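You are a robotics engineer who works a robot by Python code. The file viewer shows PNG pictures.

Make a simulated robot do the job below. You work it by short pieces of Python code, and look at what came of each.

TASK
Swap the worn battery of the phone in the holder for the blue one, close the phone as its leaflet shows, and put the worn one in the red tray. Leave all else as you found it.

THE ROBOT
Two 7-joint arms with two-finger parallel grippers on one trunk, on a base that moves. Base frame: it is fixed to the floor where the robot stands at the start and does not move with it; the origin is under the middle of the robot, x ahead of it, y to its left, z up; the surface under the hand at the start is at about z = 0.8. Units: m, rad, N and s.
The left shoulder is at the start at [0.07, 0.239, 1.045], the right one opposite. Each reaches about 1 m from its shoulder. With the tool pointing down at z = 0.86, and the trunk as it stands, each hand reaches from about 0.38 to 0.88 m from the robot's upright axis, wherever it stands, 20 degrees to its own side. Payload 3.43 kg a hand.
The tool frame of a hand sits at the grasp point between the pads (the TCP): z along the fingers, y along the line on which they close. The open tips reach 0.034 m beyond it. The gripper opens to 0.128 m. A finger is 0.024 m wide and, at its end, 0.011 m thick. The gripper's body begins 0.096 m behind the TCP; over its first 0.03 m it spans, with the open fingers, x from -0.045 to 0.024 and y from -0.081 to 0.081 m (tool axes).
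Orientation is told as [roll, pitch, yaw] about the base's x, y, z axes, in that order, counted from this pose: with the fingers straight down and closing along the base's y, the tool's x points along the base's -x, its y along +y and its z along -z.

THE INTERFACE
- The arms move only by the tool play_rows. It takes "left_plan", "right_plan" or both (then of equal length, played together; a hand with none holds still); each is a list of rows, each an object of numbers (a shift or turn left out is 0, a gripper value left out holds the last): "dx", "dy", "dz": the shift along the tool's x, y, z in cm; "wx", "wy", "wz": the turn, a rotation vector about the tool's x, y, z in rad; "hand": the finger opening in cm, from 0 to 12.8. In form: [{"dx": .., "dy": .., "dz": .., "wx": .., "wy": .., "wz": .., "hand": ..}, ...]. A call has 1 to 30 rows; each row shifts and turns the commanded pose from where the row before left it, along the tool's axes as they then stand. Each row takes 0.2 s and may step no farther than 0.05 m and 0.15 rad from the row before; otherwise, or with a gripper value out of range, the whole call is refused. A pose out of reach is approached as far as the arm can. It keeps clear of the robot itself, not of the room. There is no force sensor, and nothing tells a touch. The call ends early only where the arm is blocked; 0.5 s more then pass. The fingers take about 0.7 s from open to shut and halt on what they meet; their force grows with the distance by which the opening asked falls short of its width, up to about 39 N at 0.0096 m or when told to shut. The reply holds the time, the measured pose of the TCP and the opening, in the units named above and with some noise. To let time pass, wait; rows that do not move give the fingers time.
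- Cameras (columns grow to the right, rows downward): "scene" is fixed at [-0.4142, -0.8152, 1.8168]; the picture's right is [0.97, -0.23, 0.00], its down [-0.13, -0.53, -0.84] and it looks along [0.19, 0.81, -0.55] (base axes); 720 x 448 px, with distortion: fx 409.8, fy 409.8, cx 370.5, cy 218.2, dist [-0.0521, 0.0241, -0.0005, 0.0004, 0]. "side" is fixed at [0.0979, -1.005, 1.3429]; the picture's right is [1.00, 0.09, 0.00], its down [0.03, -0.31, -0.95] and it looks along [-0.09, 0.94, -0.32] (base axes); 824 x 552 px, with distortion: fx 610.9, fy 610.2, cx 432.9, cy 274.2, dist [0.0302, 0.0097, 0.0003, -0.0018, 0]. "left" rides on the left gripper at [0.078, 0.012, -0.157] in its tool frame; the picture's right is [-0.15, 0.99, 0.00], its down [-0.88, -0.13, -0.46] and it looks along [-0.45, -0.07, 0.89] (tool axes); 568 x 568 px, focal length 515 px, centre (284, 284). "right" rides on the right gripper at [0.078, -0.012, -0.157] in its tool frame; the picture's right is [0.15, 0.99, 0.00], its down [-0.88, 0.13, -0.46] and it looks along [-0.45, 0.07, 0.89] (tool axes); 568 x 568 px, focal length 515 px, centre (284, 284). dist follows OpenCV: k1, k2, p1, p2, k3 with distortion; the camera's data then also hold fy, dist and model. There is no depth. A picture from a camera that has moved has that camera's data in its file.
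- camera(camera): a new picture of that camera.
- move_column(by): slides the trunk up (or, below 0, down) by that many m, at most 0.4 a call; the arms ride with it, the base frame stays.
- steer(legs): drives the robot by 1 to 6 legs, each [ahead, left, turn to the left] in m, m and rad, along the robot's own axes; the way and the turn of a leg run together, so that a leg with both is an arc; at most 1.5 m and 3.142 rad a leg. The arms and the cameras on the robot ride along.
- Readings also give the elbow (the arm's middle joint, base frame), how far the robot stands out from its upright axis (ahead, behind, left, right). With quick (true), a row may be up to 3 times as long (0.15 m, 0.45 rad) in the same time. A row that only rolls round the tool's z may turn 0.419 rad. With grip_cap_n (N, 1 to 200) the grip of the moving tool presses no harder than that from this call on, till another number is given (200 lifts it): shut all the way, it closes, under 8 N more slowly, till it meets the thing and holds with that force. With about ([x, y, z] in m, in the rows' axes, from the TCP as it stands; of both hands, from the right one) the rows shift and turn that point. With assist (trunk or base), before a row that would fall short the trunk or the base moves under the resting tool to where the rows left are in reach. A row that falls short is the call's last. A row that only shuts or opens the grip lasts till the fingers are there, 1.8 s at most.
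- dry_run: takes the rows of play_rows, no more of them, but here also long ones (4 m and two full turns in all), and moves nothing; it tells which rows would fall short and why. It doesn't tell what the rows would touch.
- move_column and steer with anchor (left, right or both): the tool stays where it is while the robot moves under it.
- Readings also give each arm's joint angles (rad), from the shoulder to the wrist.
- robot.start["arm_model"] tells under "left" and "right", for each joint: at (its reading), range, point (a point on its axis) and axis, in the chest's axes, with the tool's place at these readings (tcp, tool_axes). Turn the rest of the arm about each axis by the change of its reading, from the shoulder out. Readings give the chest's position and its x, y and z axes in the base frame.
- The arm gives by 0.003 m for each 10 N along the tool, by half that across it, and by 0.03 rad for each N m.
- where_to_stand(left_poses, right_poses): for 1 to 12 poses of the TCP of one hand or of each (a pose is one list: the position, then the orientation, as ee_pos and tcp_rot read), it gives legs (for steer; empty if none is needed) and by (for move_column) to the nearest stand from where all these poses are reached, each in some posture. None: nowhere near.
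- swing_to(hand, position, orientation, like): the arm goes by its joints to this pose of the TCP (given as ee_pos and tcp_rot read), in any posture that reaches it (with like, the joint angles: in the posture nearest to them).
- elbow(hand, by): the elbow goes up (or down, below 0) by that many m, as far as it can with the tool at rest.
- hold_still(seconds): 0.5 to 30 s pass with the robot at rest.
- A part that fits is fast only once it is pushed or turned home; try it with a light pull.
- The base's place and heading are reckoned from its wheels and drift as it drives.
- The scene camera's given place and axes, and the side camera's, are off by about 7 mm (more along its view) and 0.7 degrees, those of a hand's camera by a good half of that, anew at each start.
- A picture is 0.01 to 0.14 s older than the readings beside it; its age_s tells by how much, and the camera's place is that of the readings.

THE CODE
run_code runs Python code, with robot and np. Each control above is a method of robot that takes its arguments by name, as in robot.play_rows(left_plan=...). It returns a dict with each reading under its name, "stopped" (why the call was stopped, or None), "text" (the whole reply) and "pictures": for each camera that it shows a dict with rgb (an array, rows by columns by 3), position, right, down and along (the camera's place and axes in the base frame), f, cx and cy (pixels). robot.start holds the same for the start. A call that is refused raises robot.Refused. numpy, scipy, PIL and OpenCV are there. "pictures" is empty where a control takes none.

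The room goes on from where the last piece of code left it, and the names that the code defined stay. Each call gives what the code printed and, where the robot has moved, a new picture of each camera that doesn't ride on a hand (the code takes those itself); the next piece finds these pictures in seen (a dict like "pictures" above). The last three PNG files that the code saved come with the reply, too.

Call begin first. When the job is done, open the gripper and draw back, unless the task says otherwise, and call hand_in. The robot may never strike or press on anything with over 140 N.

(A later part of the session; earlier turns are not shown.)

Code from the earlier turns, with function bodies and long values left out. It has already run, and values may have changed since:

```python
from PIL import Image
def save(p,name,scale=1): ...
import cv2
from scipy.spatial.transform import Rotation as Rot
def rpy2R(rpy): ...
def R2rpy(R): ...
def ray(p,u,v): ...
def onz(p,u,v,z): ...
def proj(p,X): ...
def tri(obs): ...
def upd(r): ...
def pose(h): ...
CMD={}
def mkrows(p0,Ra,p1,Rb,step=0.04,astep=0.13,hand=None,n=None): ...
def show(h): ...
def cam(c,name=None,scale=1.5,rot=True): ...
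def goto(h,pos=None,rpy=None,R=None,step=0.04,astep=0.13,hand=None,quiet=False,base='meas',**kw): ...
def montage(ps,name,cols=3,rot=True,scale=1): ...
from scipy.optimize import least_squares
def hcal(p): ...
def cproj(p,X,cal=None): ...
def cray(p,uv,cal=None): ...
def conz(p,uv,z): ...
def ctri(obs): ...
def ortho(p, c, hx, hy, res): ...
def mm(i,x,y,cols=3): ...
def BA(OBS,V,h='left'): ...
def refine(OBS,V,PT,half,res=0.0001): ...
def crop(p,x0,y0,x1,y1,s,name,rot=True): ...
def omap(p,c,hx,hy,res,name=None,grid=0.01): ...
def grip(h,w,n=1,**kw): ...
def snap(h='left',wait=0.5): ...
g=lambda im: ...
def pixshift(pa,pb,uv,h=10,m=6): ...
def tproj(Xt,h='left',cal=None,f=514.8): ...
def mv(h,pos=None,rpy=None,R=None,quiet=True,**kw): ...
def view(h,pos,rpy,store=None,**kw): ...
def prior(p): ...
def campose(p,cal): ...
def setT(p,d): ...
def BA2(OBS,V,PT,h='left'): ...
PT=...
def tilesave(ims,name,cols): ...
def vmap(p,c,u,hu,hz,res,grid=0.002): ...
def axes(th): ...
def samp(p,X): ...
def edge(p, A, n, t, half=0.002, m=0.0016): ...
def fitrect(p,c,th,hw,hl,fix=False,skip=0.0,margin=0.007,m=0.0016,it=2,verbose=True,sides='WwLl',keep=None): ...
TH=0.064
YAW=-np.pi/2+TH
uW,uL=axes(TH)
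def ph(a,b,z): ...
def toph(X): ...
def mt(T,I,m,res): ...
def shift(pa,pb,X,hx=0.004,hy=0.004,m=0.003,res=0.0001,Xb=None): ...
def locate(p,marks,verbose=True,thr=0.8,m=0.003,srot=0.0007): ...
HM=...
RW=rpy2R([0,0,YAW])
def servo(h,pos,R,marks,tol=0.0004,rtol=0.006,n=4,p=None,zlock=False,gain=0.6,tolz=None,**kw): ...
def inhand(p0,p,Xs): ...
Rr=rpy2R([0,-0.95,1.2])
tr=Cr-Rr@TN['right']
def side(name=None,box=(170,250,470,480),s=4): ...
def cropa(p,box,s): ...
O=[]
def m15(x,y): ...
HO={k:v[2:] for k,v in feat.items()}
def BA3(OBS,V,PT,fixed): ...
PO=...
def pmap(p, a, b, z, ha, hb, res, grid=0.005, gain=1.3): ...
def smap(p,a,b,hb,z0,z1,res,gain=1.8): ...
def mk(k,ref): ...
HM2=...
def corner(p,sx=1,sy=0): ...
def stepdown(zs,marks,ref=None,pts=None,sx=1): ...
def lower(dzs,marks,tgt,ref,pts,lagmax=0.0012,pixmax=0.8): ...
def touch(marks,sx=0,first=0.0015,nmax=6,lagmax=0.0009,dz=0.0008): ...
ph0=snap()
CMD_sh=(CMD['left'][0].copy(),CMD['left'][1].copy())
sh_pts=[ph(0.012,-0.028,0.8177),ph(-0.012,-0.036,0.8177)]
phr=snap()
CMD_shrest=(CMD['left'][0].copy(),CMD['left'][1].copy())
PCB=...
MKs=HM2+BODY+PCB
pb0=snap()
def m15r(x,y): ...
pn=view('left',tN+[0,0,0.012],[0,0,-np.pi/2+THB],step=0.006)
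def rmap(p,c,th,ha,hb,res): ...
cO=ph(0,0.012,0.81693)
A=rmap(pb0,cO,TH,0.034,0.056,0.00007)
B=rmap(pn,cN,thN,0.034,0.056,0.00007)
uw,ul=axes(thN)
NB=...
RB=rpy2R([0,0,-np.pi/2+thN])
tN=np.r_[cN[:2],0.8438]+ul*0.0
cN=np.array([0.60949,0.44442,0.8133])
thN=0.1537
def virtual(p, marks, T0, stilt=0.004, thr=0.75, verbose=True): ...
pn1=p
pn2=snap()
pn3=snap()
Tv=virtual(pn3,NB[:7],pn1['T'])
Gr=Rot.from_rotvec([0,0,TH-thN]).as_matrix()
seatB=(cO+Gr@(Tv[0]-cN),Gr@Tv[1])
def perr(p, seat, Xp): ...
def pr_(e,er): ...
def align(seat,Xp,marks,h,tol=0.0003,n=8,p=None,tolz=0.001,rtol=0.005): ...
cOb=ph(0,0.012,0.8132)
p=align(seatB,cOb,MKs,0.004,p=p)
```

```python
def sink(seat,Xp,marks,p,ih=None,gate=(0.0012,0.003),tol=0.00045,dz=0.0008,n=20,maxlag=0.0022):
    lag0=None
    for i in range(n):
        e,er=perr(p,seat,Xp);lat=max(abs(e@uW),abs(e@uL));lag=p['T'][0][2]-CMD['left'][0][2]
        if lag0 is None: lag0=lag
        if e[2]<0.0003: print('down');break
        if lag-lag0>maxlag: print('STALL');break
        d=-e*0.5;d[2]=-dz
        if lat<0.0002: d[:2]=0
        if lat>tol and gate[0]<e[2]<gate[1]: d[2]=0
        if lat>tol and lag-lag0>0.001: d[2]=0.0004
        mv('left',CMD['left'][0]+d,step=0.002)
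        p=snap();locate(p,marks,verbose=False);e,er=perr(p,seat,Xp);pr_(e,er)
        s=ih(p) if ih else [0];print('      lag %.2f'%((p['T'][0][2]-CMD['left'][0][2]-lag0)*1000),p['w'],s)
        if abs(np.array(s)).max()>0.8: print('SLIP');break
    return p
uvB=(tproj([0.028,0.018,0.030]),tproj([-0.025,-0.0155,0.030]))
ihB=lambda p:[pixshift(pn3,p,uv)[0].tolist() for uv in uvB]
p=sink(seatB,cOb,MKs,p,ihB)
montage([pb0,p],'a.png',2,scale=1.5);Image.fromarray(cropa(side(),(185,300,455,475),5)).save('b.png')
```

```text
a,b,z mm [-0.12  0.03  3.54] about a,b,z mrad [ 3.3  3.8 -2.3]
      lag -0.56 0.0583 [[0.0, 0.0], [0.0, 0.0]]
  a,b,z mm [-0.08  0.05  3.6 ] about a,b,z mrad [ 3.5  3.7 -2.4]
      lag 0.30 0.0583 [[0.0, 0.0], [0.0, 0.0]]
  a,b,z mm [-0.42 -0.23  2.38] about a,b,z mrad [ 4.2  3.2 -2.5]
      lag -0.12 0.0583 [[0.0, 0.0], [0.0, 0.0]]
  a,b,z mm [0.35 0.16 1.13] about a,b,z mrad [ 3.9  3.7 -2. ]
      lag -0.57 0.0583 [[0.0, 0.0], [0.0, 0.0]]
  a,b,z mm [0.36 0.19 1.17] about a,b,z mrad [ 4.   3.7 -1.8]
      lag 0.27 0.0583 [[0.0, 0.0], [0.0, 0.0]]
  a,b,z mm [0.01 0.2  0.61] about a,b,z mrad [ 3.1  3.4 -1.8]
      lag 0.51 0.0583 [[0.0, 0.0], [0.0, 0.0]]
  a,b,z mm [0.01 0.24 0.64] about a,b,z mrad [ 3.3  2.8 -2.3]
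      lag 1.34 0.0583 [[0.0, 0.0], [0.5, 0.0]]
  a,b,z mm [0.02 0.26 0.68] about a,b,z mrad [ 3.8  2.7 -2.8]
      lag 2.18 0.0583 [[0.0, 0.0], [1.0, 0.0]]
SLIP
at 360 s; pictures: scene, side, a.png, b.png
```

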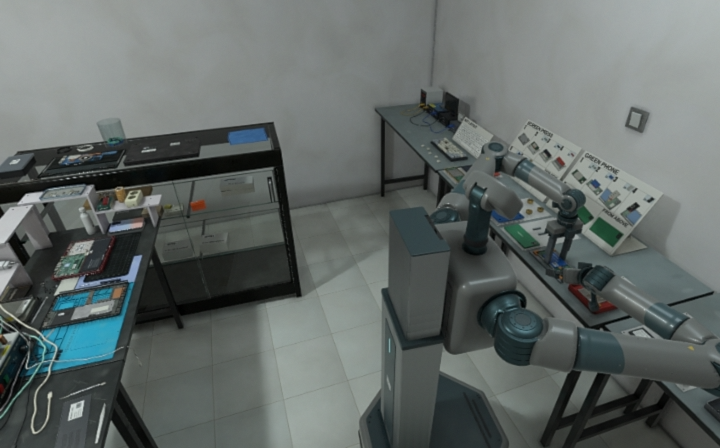

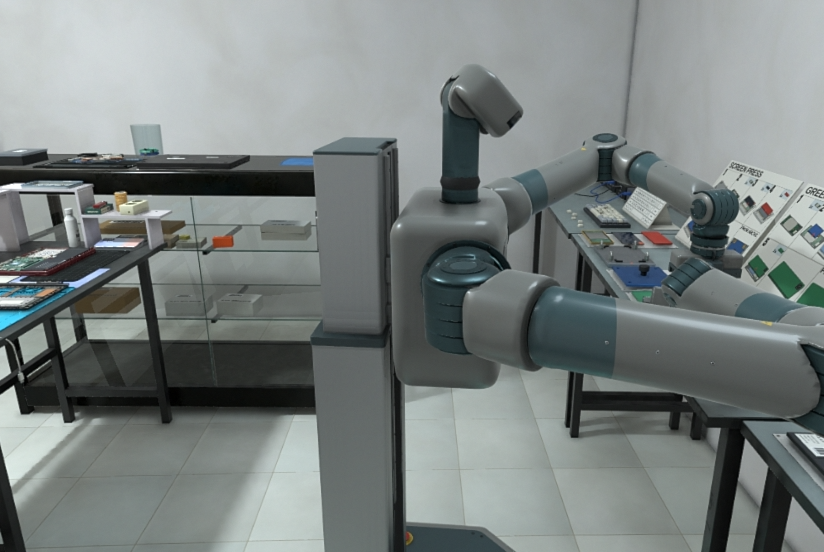

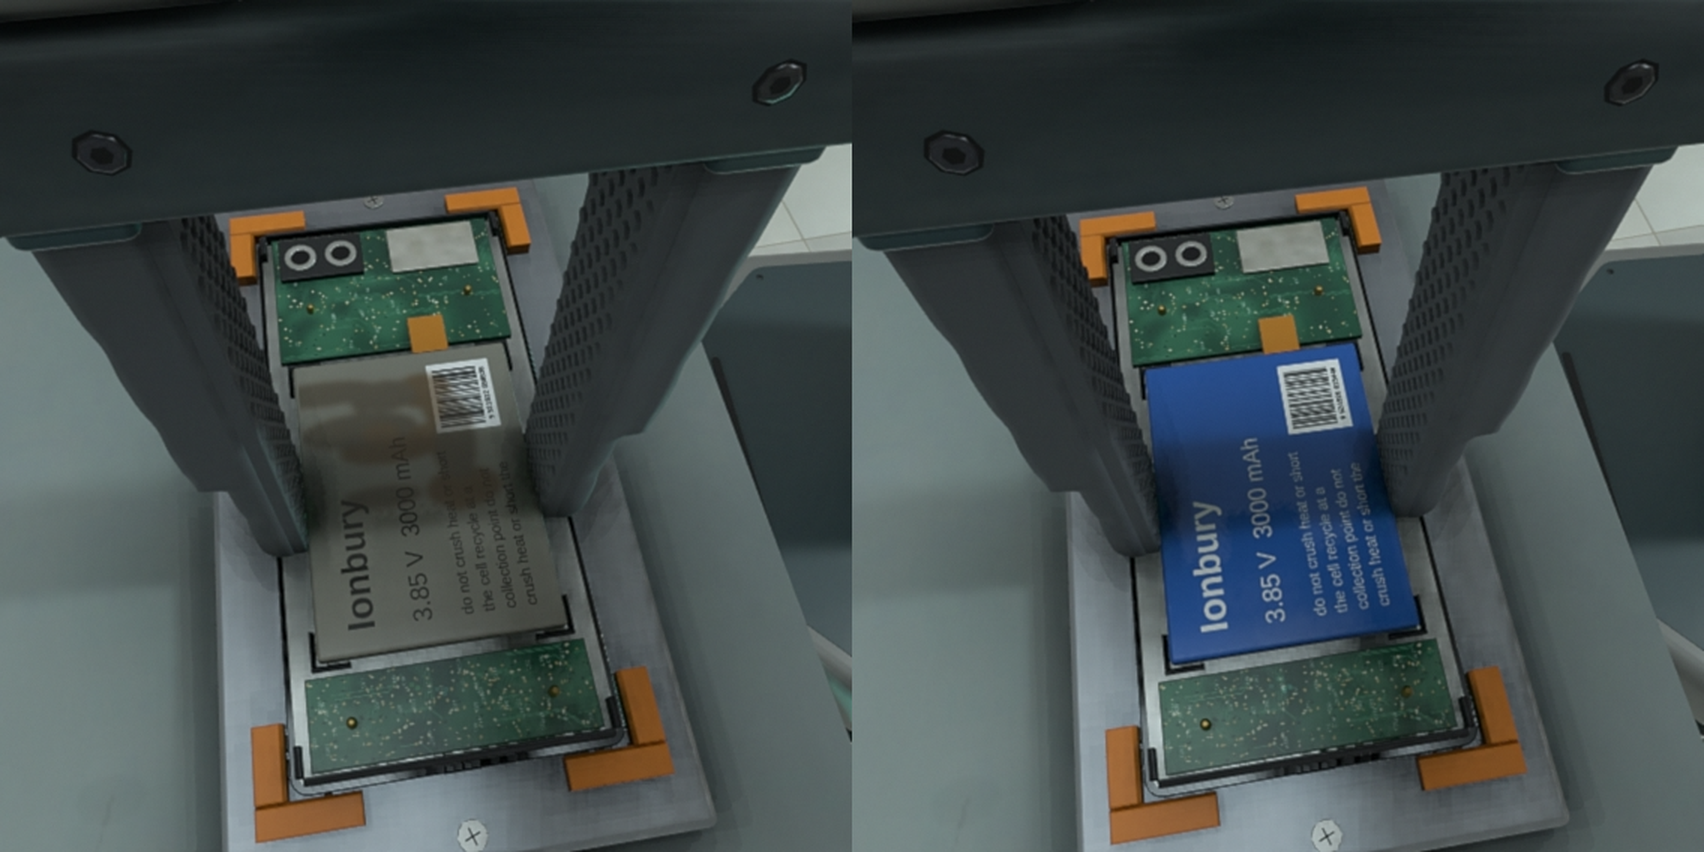

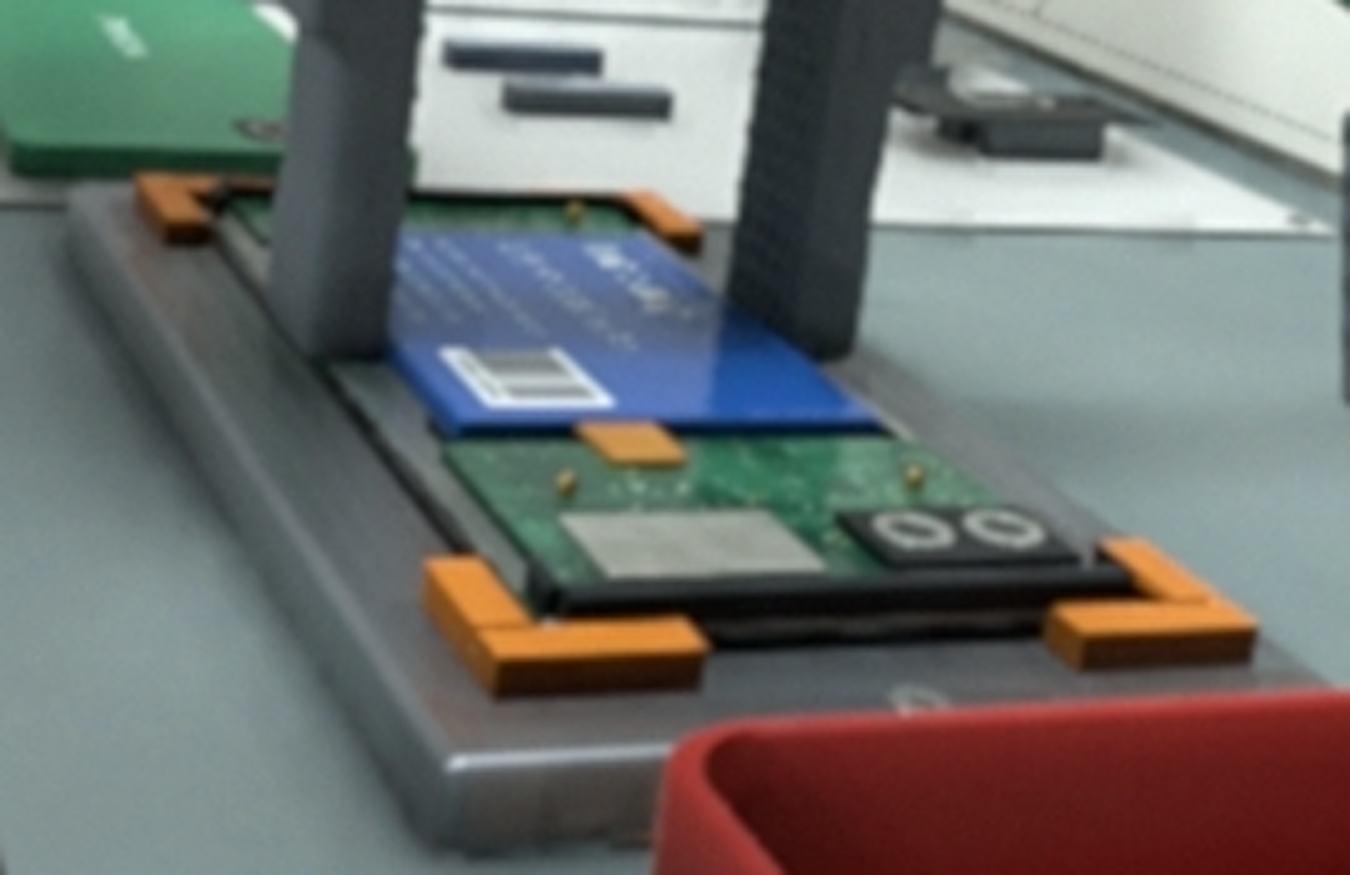

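```python
mv('left',CMD['left'][0]+[0,0,0.0014],step=0.001)
grip('left',6.6)
pnr=snap();locate(pnr,MKs)
mv('left',CMD['left'][0]+[0,0,0.012],step=0.004)
mv('right',tr+[-0.02,-0.06,0.03],R=Rr)
N=[]
view('left',ph(0,0.03,0.868),[0,0,YAW],N,hand=12.8)
view('left',ph(0,-0.02,0.868),[0,0,YAW],N)
mv('left',ph(0,0,0.91),R=RW)
view('left',ph(0,0,0.885),[0,0,TH],N)
view('left',ph(-0.01,0.01,0.875),[0,-0.65,TH],N)
mv('left',ph(0,0,0.91),[0,0,TH])
mv('left',ph(0,0,0.91),R=RW)
for p in N[:2]: locate(p,MKs)
for p in N[2:]: locate(p,HM[:2]+[mk(k,O[4]) for k in('cam1','cam2','can')]+PCB,thr=0.7)
def heights(views,pts):
    for nm,X,hx,hy in pts:
        obs=[]
        for q in views:
            d,mx=shift(views[0],q,X,hx,hy,m=0.002,res=0.00005)
            if mx>0.7: obs.append((q,cproj(q,X+np.r_[d,0])))
        Y,r=ctri(obs);print(nm,(toph(Y)*1000).round(2),len(obs),abs(r).max())
heights(N,[('Ion',ph(0.018,0.040,0.8169),0.005,0.007),('ury',ph(0.018,0.022,0.8169),0.005,0.007),('crush',ph(-0.018,0.038,0.8169),0.006,0.007),('mAh',ph(0.004,0.004,0.8169),0.004,0.007),('bar',ph(-0.0155,-0.013,0.8169),0.0105,0.012),('tab',ph(-0.009,-0.034,0.8169),0.006,0.007)])
tilesave([smap(O[5],-0.029,0.012,0.046,0.806,0.822,0.00005),smap(N[3],-0.029,0.012,0.046,0.806,0.822,0.00005)],'a.png',1)
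Image.fromarray(pmap(N[0],0,0,0.8169,0.048,0.088,0.0001)).save('b.png')
```

```text
marks 23 med px 0.06 max 1.30 D [-0.7  0.8 -0.2  0.7  0.2  0.8] tcp [0.545  0.2401 0.8473] rpy [ 1.2000e-03  3.6000e-03 -1.5119e+00]
[0.5444 0.2585 0.868 ] [ 0.3  0.4  3.5  6.1 -0.6  7.8]
[0.5476 0.2086 0.868 ] [0.2 1.3 2.  4.9 1.3 4.8]
[0.5463 0.2286 0.885 ] [ 1.5 -0.2  2.   6.7  4.4  2. ]
[0.5357 0.2379 0.875 ] [ 0.   1.   2.4 -0.2  3.  -3. ]
 marks 25 med px 0.01 max 0.30 D [ 0.1  0.1  0.2  0.1 -0.  -0.2] tcp [0.544  0.2593 0.8712] rpy [-9.0000e-04  5.0000e-03 -1.5016e+00]
 marks 14 med px 0.13 max 0.77 D [ 0.1  0.3  0.4 -0.3 -0.1  0.2] tcp [0.5476 0.2092 0.8701] rpy [-0.0017  0.0045 -1.5019]
 marks 13 med px 0.15 max 0.84 D [ 0.1  1.1  0.7 -0.1 -0.1  0.7] tcp [0.5474 0.2291 0.8879] rpy [0.0079 0.0047 0.0662]
 marks 13 med px 0.17 max 0.78 D [-0.4  0.3  0.3 -0.4  0.  -0.6] tcp [0.5359 0.2389 0.8776] rpy [-1.000e-04 -6.482e-01  6.040e-02]
Ion [ 18.    40.05 817.22] 4 0.2
ury [ 17.98  22.1  817.22] 4 0.2
crush [-17.93  38.08 817.25] 4 0.1
mAh [  4.01   4.11 817.16] 4 0.1
bar [-15.45 -12.86 817.18] 4 0.1
tab [ -9.01 -34.17 816.73] 4 0.3
at 379 s; pictures: scene, side, a.png, b.png
```

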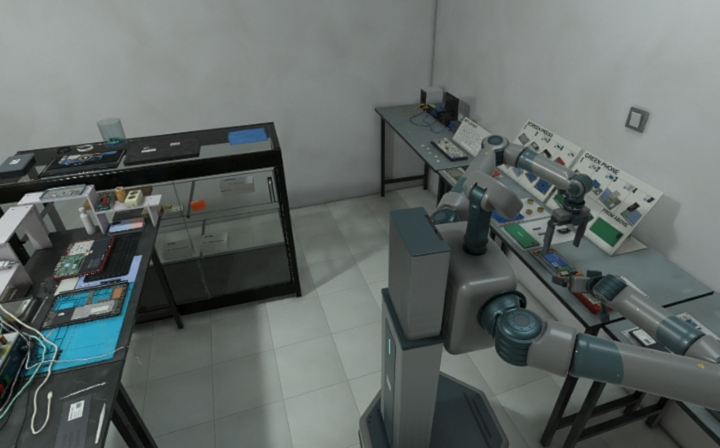

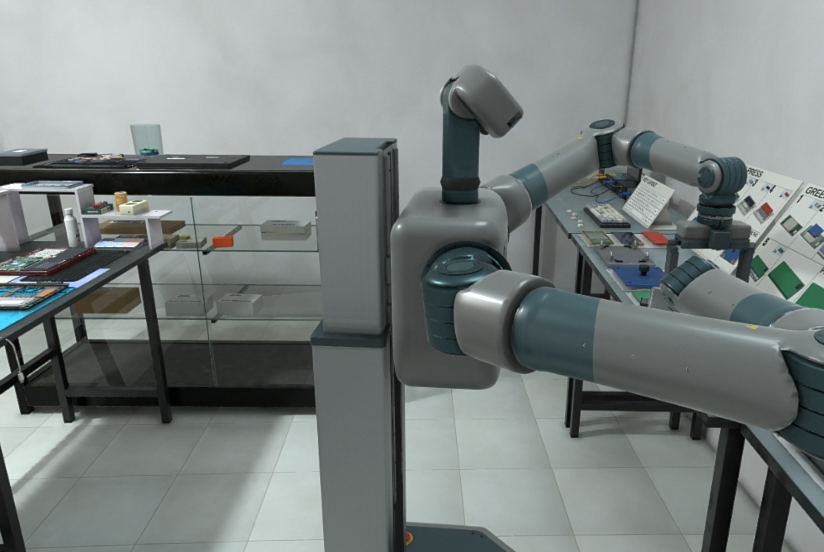

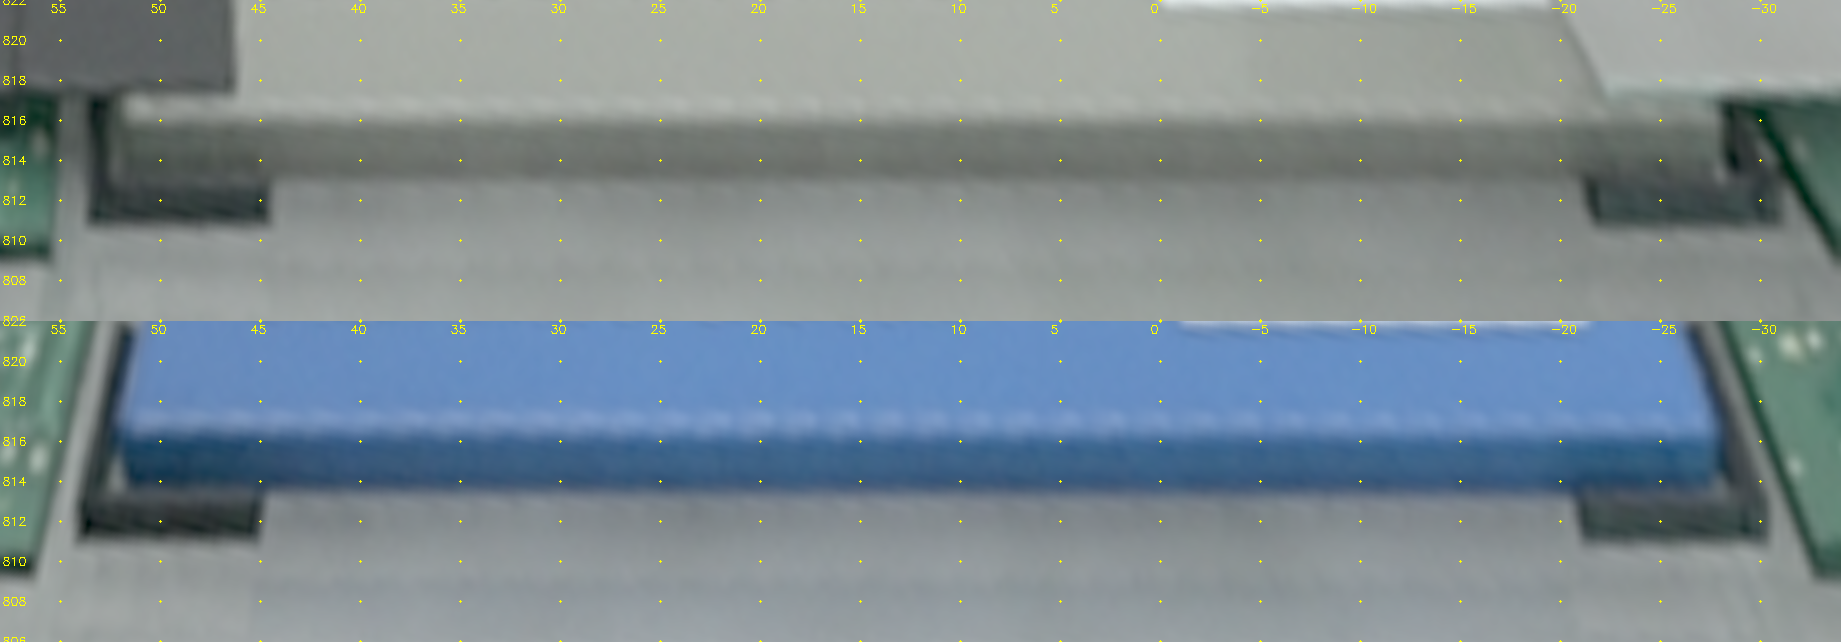

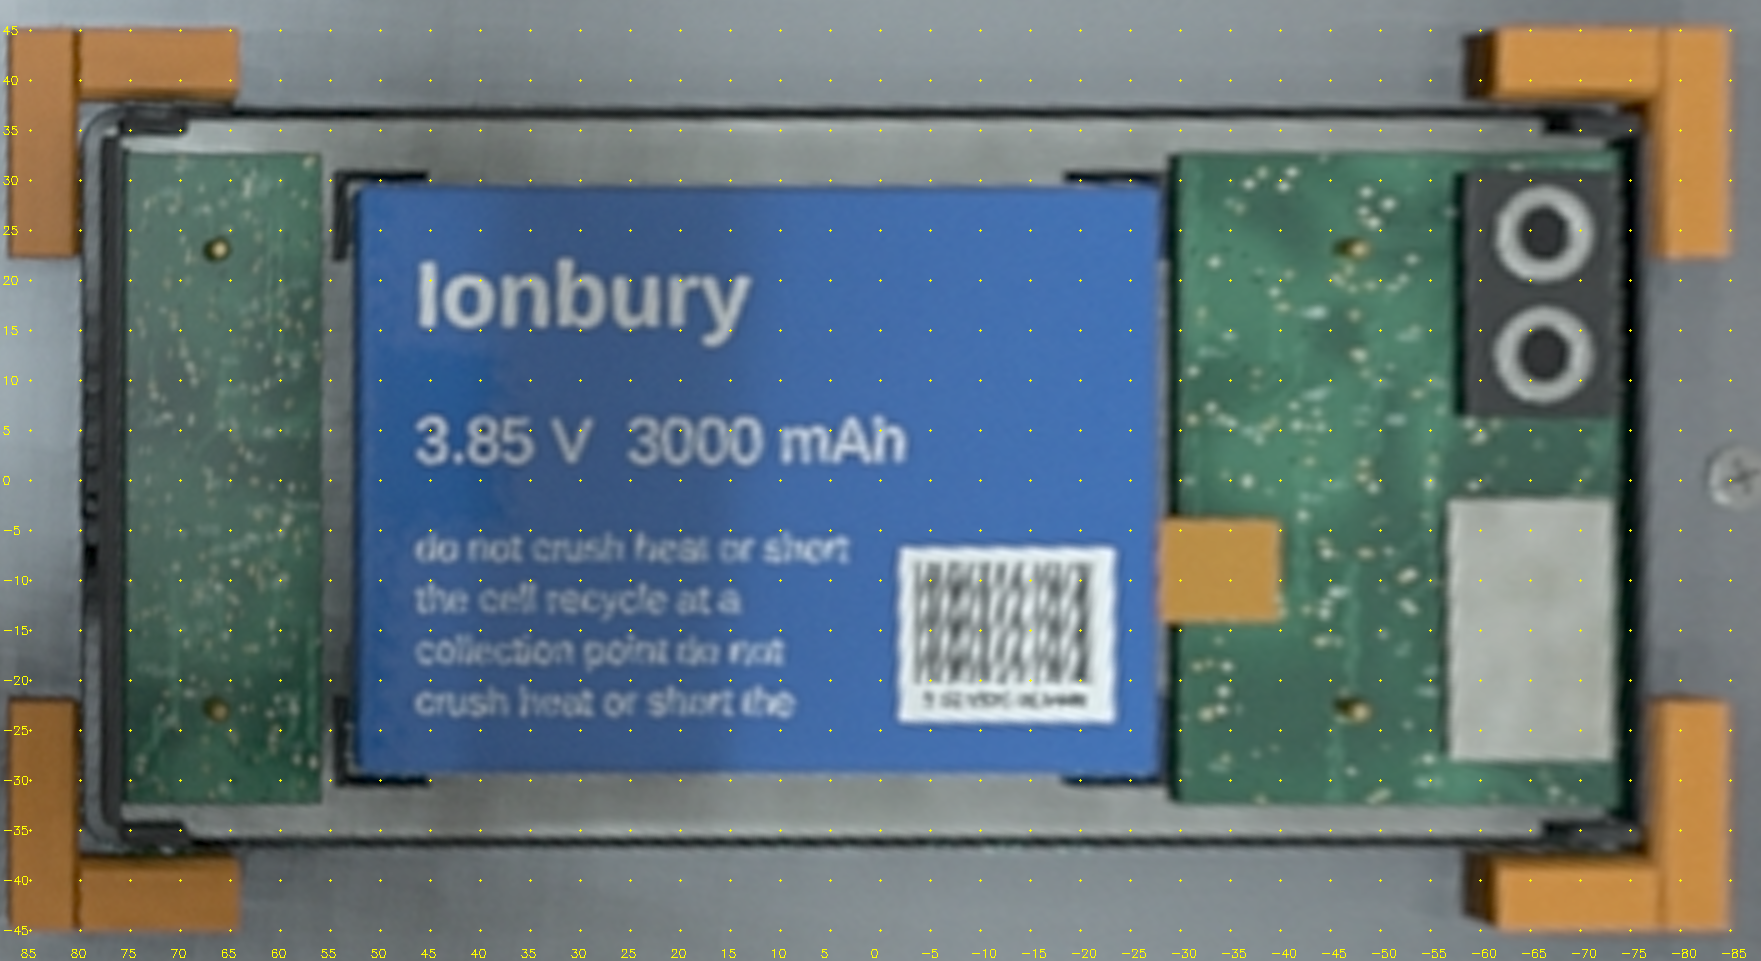

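```python
def asref(p,T):
    q=dict(p);q['T0']=T;q['T']=T;return q
def regrip(refT,restp,cmdrest,marks,w,hs=(0.008,0.0),tol=0.0004,n=5,dzoff=0.0):
    # refT: tool pose at the seat; restp: picture when the part was set down
    mv('left',cmdrest[0]+[0,0,0.035],R=cmdrest[1],hand=w)
    mv('left',cmdrest[0]+[0,0,hs[0]],step=0.008)
    Gr=refT[1]@restp['T'][1].T
    for k,h in enumerate(hs):
        for i in range(n+1):
            p=snap();t,R=prior(p)
            Tv=virtual(p,marks,(refT[0]+Gr@(t-restp['T'][0]),Gr@R),stilt=0.0015,verbose=False);p['Tv']=Tv
            e=Tv[0]-refT[0]-[0,0,h+dzoff];er=Rot.from_matrix(Tv[1]@refT[1].T).as_rotvec();pr_(e,er)
            tl=tol if k==len(hs)-1 else 0.001
            if (abs(e).max()<tl and abs(er).max()<0.007) or i==n: break
            er=np.where(abs(er)>0.005,er*0.4,0)
            mv('left',CMD['left'][0]-0.6*e,R=Rot.from_rotvec(-er).as_matrix()@CMD['left'][1],step=0.003)
        if k<len(hs)-1: mv('left',CMD['left'][0]-e+[0,0,hs[k+1]-h],step=0.002)
    return p
refH=asref(phr,ph0['T'])
SHV=[('s%d'%i,refH,ph(a,b,0.8177),ha,hb) for i,(a,b,ha,hb) in enumerate([(0.012,-0.0317,0.003,0.007),(0,-0.0317,0.003,0.007),(-0.012,-0.0317,0.003,0.007),(0.023,-0.0477,0.003,0.003),(-0.023,-0.0477,0.003,0.003),(0.028,-0.023,0.003,0.003),(-0.028,-0.023,0.003,0.003)])]
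mv('left',ph(0,0.03,0.89))
p=regrip(ph0['T'],phr,CMD_shrest,SHV,6.6,dzoff=0.0001)
montage([phr,p],'a.png',2,scale=1.5)
```

```text
a,b,z mm [-0.38 -0.26 -0.87] about a,b,z mrad [-4.5  4.4 -4.7]
  a,b,z mm [ 0.92  1.1  -0.05] about a,b,z mrad [-5.7  4.3 -2.7]
  a,b,z mm [ 0.86  1.05 -0.25] about a,b,z mrad [-5.7  4.2 -3.2]
  a,b,z mm [ 0.36 -0.17  0.41] about a,b,z mrad [ 1.   3.6 -3.7]
  a,b,z mm [-0.75  0.11  0.12] about a,b,z mrad [ 3.3  3.6 -3. ]
  a,b,z mm [-0.5  -1.01  0.13] about a,b,z mrad [ 2.9  3.1 -4.1]
  a,b,z mm [-0.45 -0.13 -0.6 ] about a,b,z mrad [ 2.6  1.9 -2.9]
at 391 s; pictures: scene, side, a.png
```

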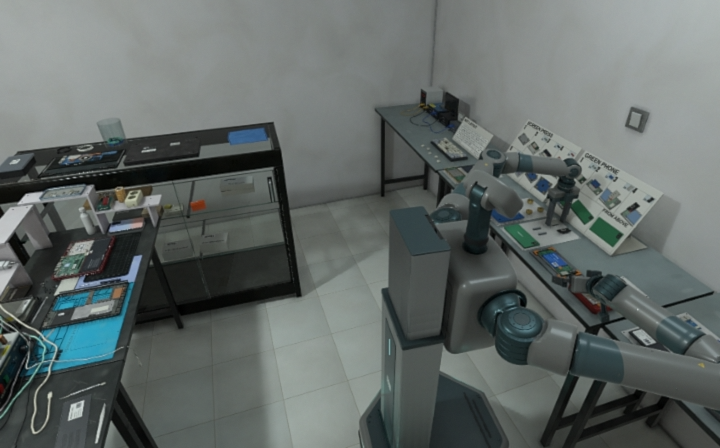

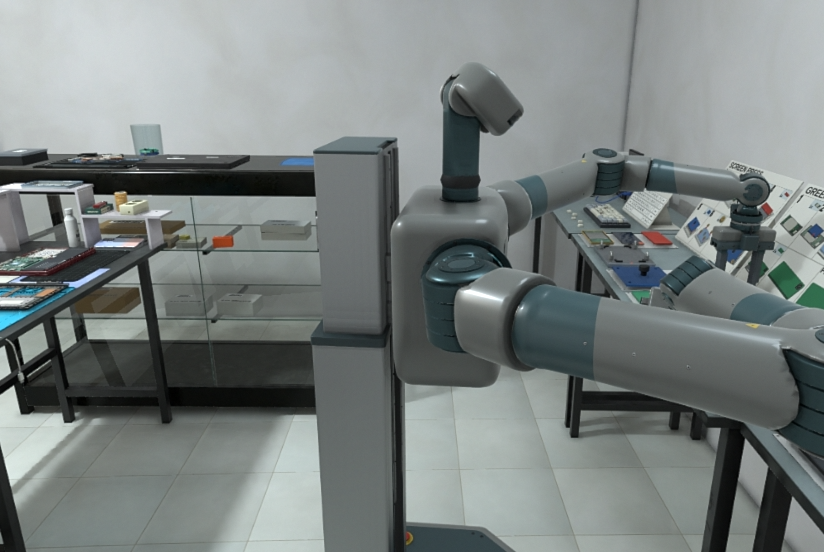

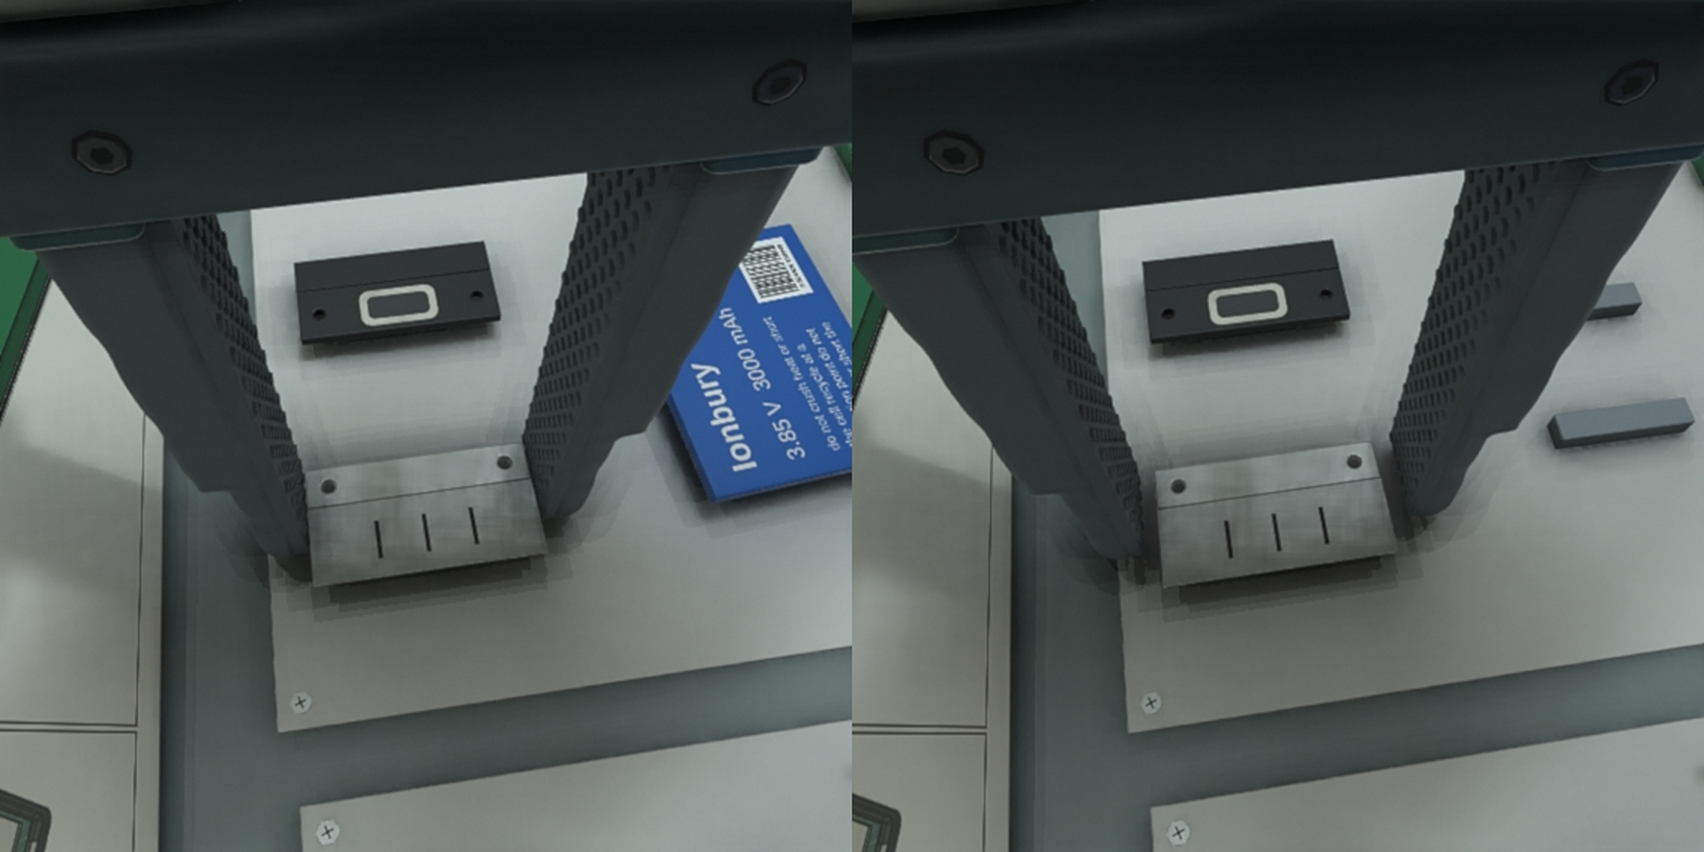

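```python
def vnow(refT,restp,marks,stilt=0.0015):
    p=snap();t,R=prior(p);Gr=refT[1]@restp['T'][1].T
    Tv=virtual(p,marks,(refT[0]+Gr@(t-restp['T'][0]),Gr@R),stilt=stilt,verbose=False);p['Tv']=Tv
    e=Tv[0]-refT[0];pr_(e,Rot.from_matrix(Tv[1]@refT[1].T).as_rotvec());return p,e
for i in range(4):
    mv('left',CMD['left'][0]+[0,0,0.0004]);p,e=vnow(ph0['T'],phr,SHV)
    if e[2]>-0.0002: break
grip('left',0,grip_cap_n=25)
p,e=vnow(ph0['T'],phr,SHV);print(p['w']);Tv0=p['Tv']
mv('left',CMD['left'][0]+[0,0,0.008],step=0.002)
phg=snap();seatH=virtual(phg,SHV,Tv0,stilt=0.002);print(phg['w']);pr_(seatH[0]-ph0['T'][0],Rot.from_matrix(seatH[1]@ph0['T'][1].T).as_rotvec())
montage([ph0,phg],'a.png',2,scale=1.5)
```

```text
a,b,z mm [ 0.41 -0.44  0.14] about a,b,z mrad [ 2.4  3.4 -3.3]
  a,b,z mm [ 0.16 -0.25 -0.43] about a,b,z mrad [1.2 3.8 1.1]
0.0578
 in hand: marks 7 med px 0.09 max 0.96 shift [ 0.02  0.03  0.12  1.19  1.15 -1.57]
0.0578
  a,b,z mm [ 0.18 -0.23 -0.31] about a,b,z mrad [ 2.5  4.8 -0.5]
at 395 s; pictures: scene, side, a.png
```

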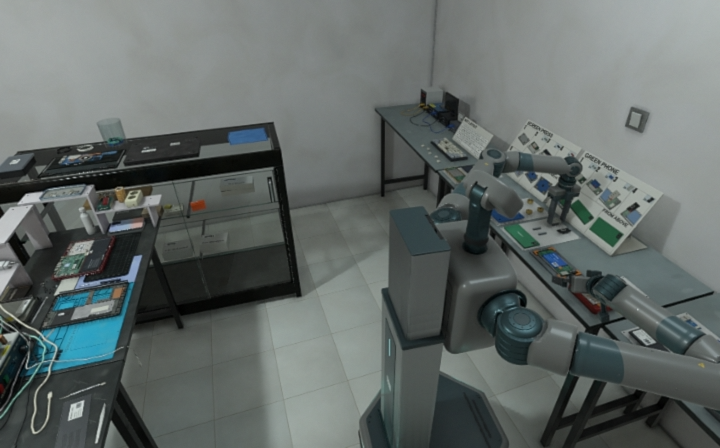

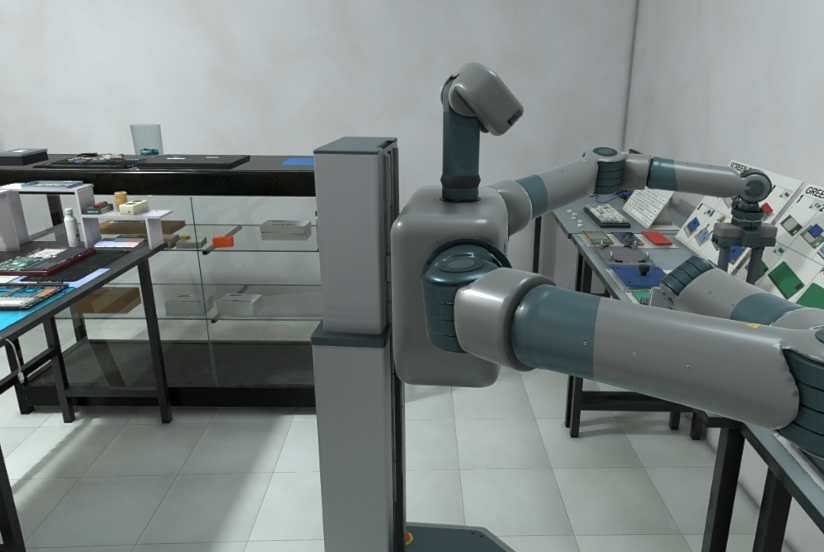

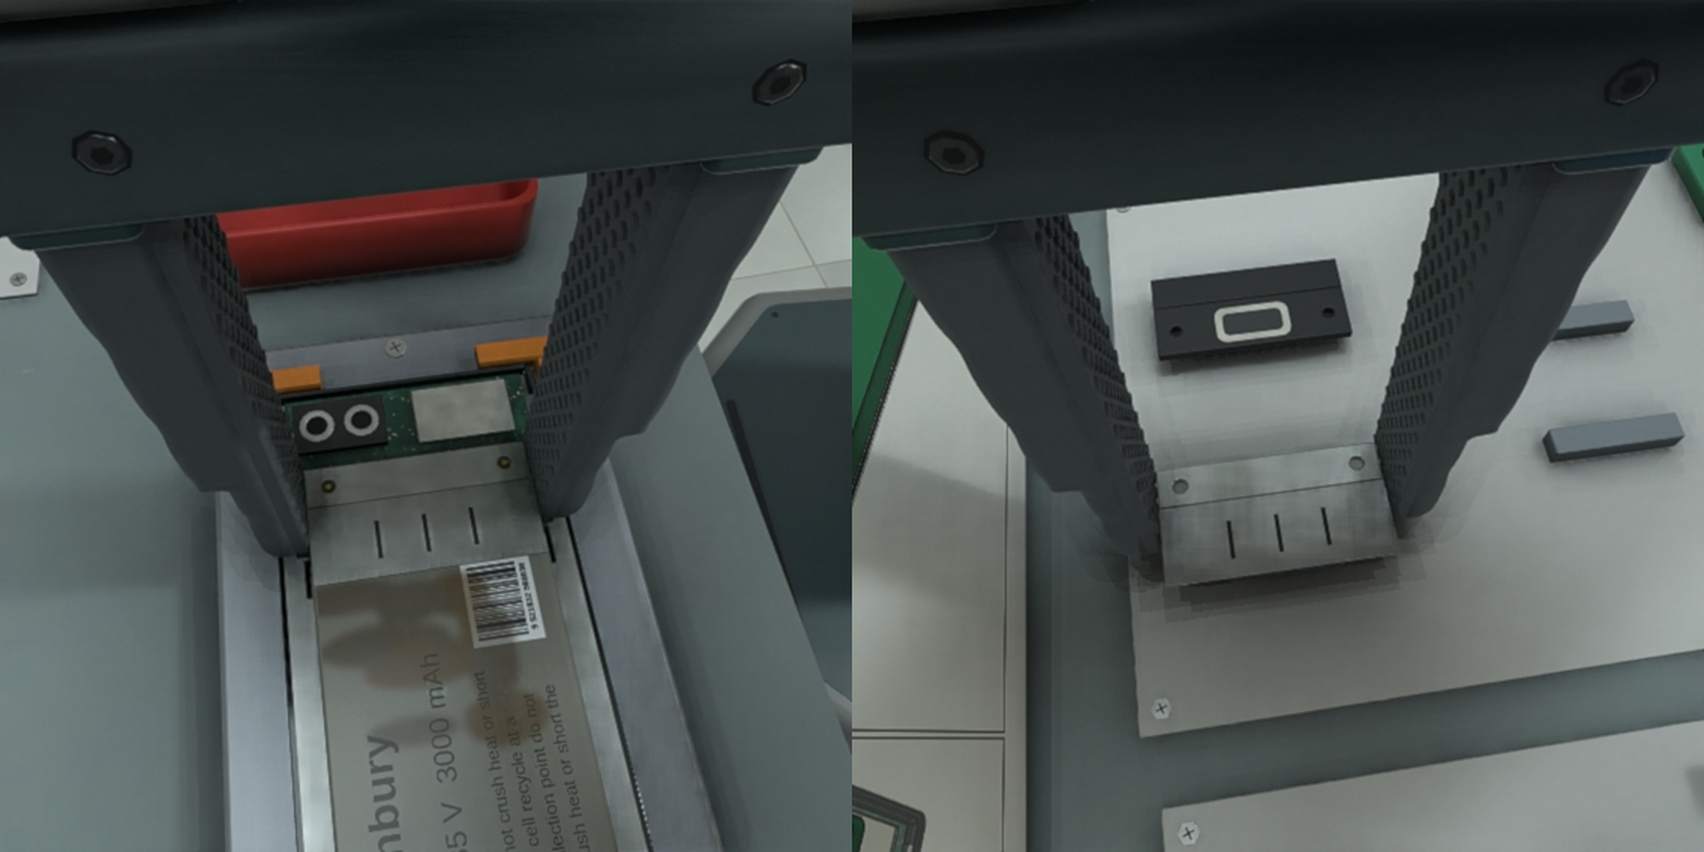

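```python
MH=[(k,ph0,PO[k])+tuple(HO[k]) for k in('cam1','cam2','can')]+[('sR',ph0,PT['sR'],0.0035,0.0035),('f1',ph0,ph(0.0225,-0.0865,0.8143),0.003,0.002),('f2',ph0,ph(-0.0225,-0.0865,0.8143),0.003,0.002),('e2',ph0,ph(-0.030,0.036,0.8132),0.003,0.012)][:3]
n1=dict(N[1]);locate(n1,MH+[m for m in HM2]+PCB)
BL=[(nm,n1,ph(a,b,0.81693),ha,hb) for nm,a,b,ha,hb in [('ury',0.018,0.020,0.005,0.007),('mAh',0.004,0.004,0.004,0.007),('bar',-0.0155,-0.009,0.0105,0.008),('sh',-0.012,0.012,0.007,0.007),('30',0.004,0.02,0.004,0.006)]]
MH2=MH+BL
mv('left',np.r_[CMD['left'][0][:2],0.861],step=0.004)
mv('right',tr+[0,0,0.01],R=Rr,step=0.025)
mv('left',CMD_sh[0]+[0,0,0.0125],R=CMD_sh[1],step=0.014)
uvH=[cproj(ph0,X) for X in sh_pts]
ihH=lambda p:[pixshift(phg,p,uv)[0].tolist() for uv in uvH]
p=snap();locate(p,MH2);print(p['w'],ihH(p))
XH=ph(0,-0.0477,0.8160)
seatH=(seatH[0]+(ph0['T'][1]-seatH[1])@(-seatH[1].T@(XH-seatH[0])),ph0['T'][1]) if False else seatH
p=align(seatH,XH,MH2,0.0035,p=p,tol=0.0003,rtol=0.007)
montage([p],'a.png',1,scale=2);Image.fromarray(cropa(side(),(220,340,430,450),6)).save('b.png')
```

```text
marks 17 med px 0.04 max 0.77 D [ 0.   0.3  0.5 -0.2 -0.1  0.1] tcp [0.5476 0.2093 0.8702] rpy [-0.0017  0.0047 -1.502 ]
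 marks 11 med px 0.01 max 0.38 D [-0.2  0.2 -0.5  0.  -0.   0.2] tcp [0.551  0.1867 0.8624] rpy [-0.005   0.0075 -1.5057]
0.0578 [[0.0, 0.125], [0.0, 0.25]]
  a,b,z mm [ 1.9   1.71 13.16] about a,b,z mrad [4.4 0.3 2.7]
  a,b,z mm [0.31 1.2  4.41] about a,b,z mrad [ 0.8 -6.4  2.5]
  a,b,z mm [-0.05  0.7   4.32] about a,b,z mrad [ 0.9 -6.4  2.6]
  a,b,z mm [-0.37  0.21  4.31] about a,b,z mrad [1.4 2.8 1.8]
  a,b,z mm [ 0.31 -0.56  4.3 ] about a,b,z mrad [3.1 2.5 2.4]
  a,b,z mm [ 0.3  -0.52  4.36] about a,b,z mrad [3.1 2.5 2.4]
  a,b,z mm [-0.75  0.46  3.28] about a,b,z mrad [0.8 3.2 2.2]
  a,b,z mm [0.2  0.64 3.27] about a,b,z mrad [1.7 3.7 1.7]
  a,b,z mm [ 0.44 -0.31  3.38] about a,b,z mrad [2.8 2.5 2.3]
at 412 s; pictures: scene, side, a.png, b.png
```

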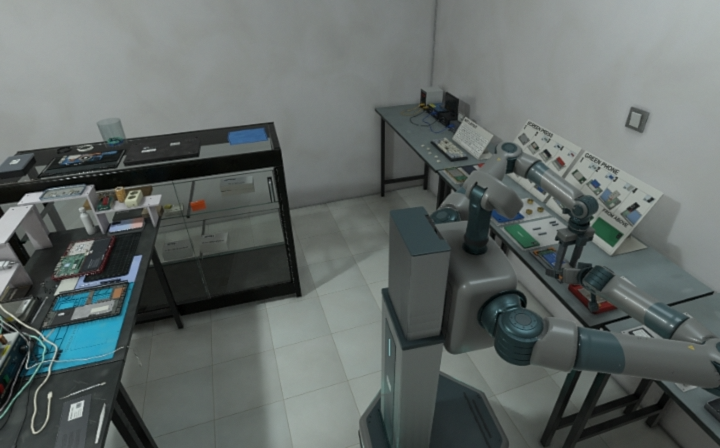

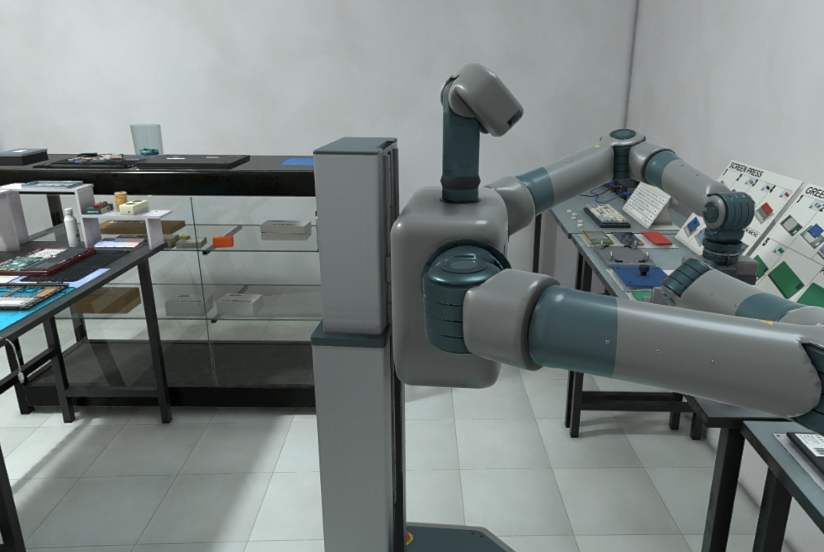

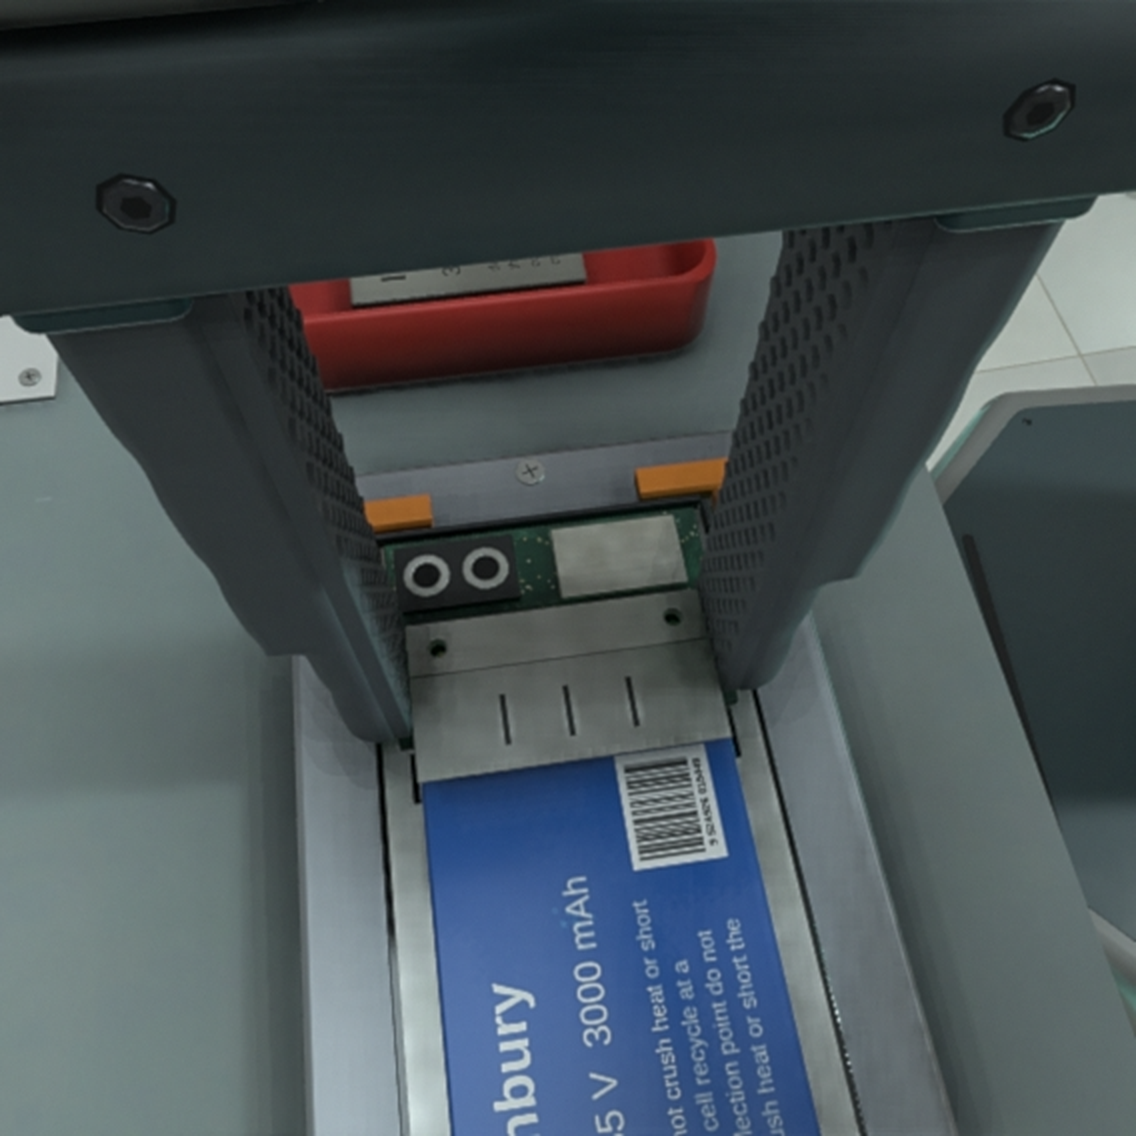

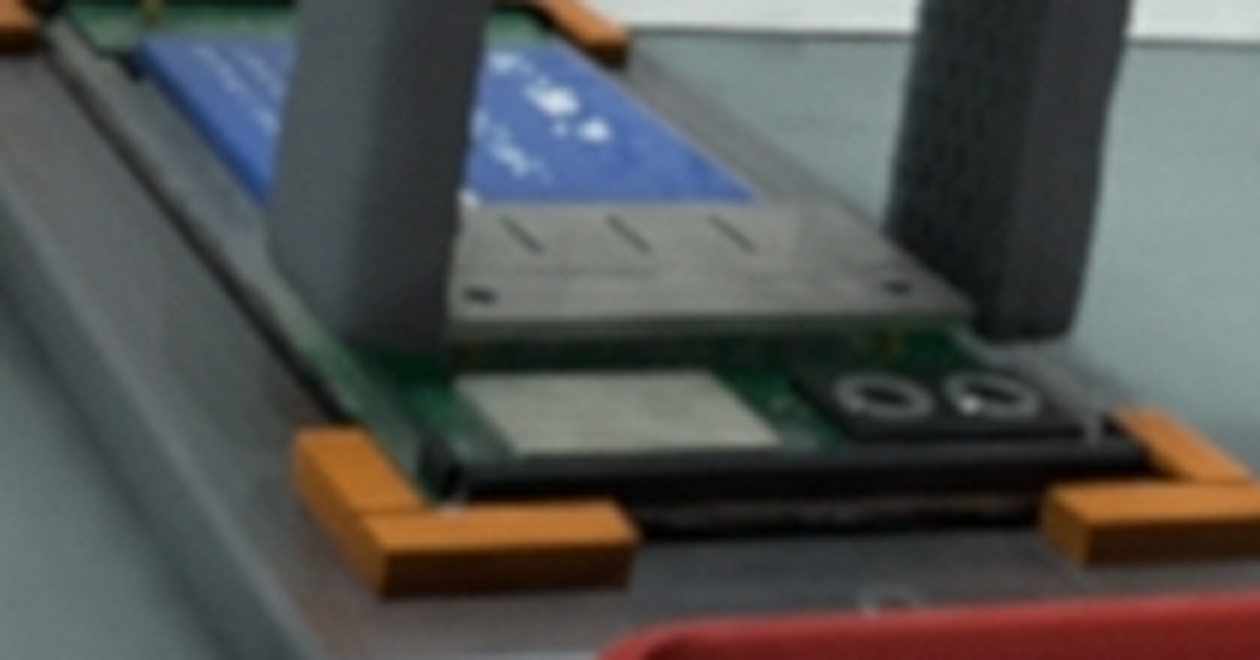

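```python
def sink(seat,Xp,marks,p,ih=None,gate=(0.0018,0.003),tol=0.0006,dz=0.0008,n=20,maxlag=0.002,gain=0.35):
    lag0=None
    for i in range(n):
        e,er=perr(p,seat,Xp);lat=max(abs(e@uW),abs(e@uL));lag=p['T'][0][2]-CMD['left'][0][2]
        if lag0 is None: lag0=lag
        if e[2]<0.0002: print('down');break
        if lag-lag0>maxlag: print('STALL');break
        d=-e*gain;d[2]=-dz
        if lat<0.0002: d[:2]=0
        if lat>tol and gate[0]<e[2]<gate[1]: d[2]=0
        if lat>tol and lag-lag0>0.001: d[2]=0.0004
        mv('left',CMD['left'][0]+d,step=0.002)
        p=snap();locate(p,marks,verbose=False);e,er=perr(p,seat,Xp);pr_(e,er)
        s=ih(p) if ih else [0];print('      lag %.2f'%((p['T'][0][2]-CMD['left'][0][2]-lag0)*1000),p['w'],s)
        if abs(np.array(s)).max()>1.0: print('SLIP');break
    return p
p=sink(seatH,XH,MH2,p,ihH)
tilesave([cropa(q,(180,260,400,420),4) for q in (ph0,p)],'a.png',2);Image.fromarray(cropa(side(),(220,340,430,450),6)).save('b.png')
```

```text
a,b,z mm [ 0.44 -0.32  3.34] about a,b,z mrad [2.7 2.5 2.1]
      lag 0.76 0.0578 [[0.0, 0.25], [0.0, 0.25]]
  a,b,z mm [0.39 0.19 2.24] about a,b,z mrad [1.4 3.2 2.2]
      lag 0.46 0.0578 [[0.0, 0.25], [0.0, 0.25]]
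  a,b,z mm [ 0.05 -0.2   1.35] about a,b,z mrad [3.6 3.2 2.2]
      lag 0.38 0.0578 [[0.0, 0.125], [0.0, 0.25]]
  a,b,z mm [-0.56  0.2   0.51] about a,b,z mrad [2.1 0.6 1.6]
      lag 0.33 0.0578 [[0.0, 0.125], [0.0, 0.25]]
  a,b,z mm [-0.57  0.09  0.22] about a,b,z mrad [1.5 0.2 3.6]
      lag 0.84 0.0578 [[0.0, 0.125], [0.0, 0.25]]
  a,b,z mm [-0.55  0.14  0.19] about a,b,z mrad [0.1 0.4 1.9]
      lag 1.61 0.0578 [[0.125, 0.375], [0.0, 0.25]]
down
at 417 s; pictures: scene, side, a.png, b.png
```

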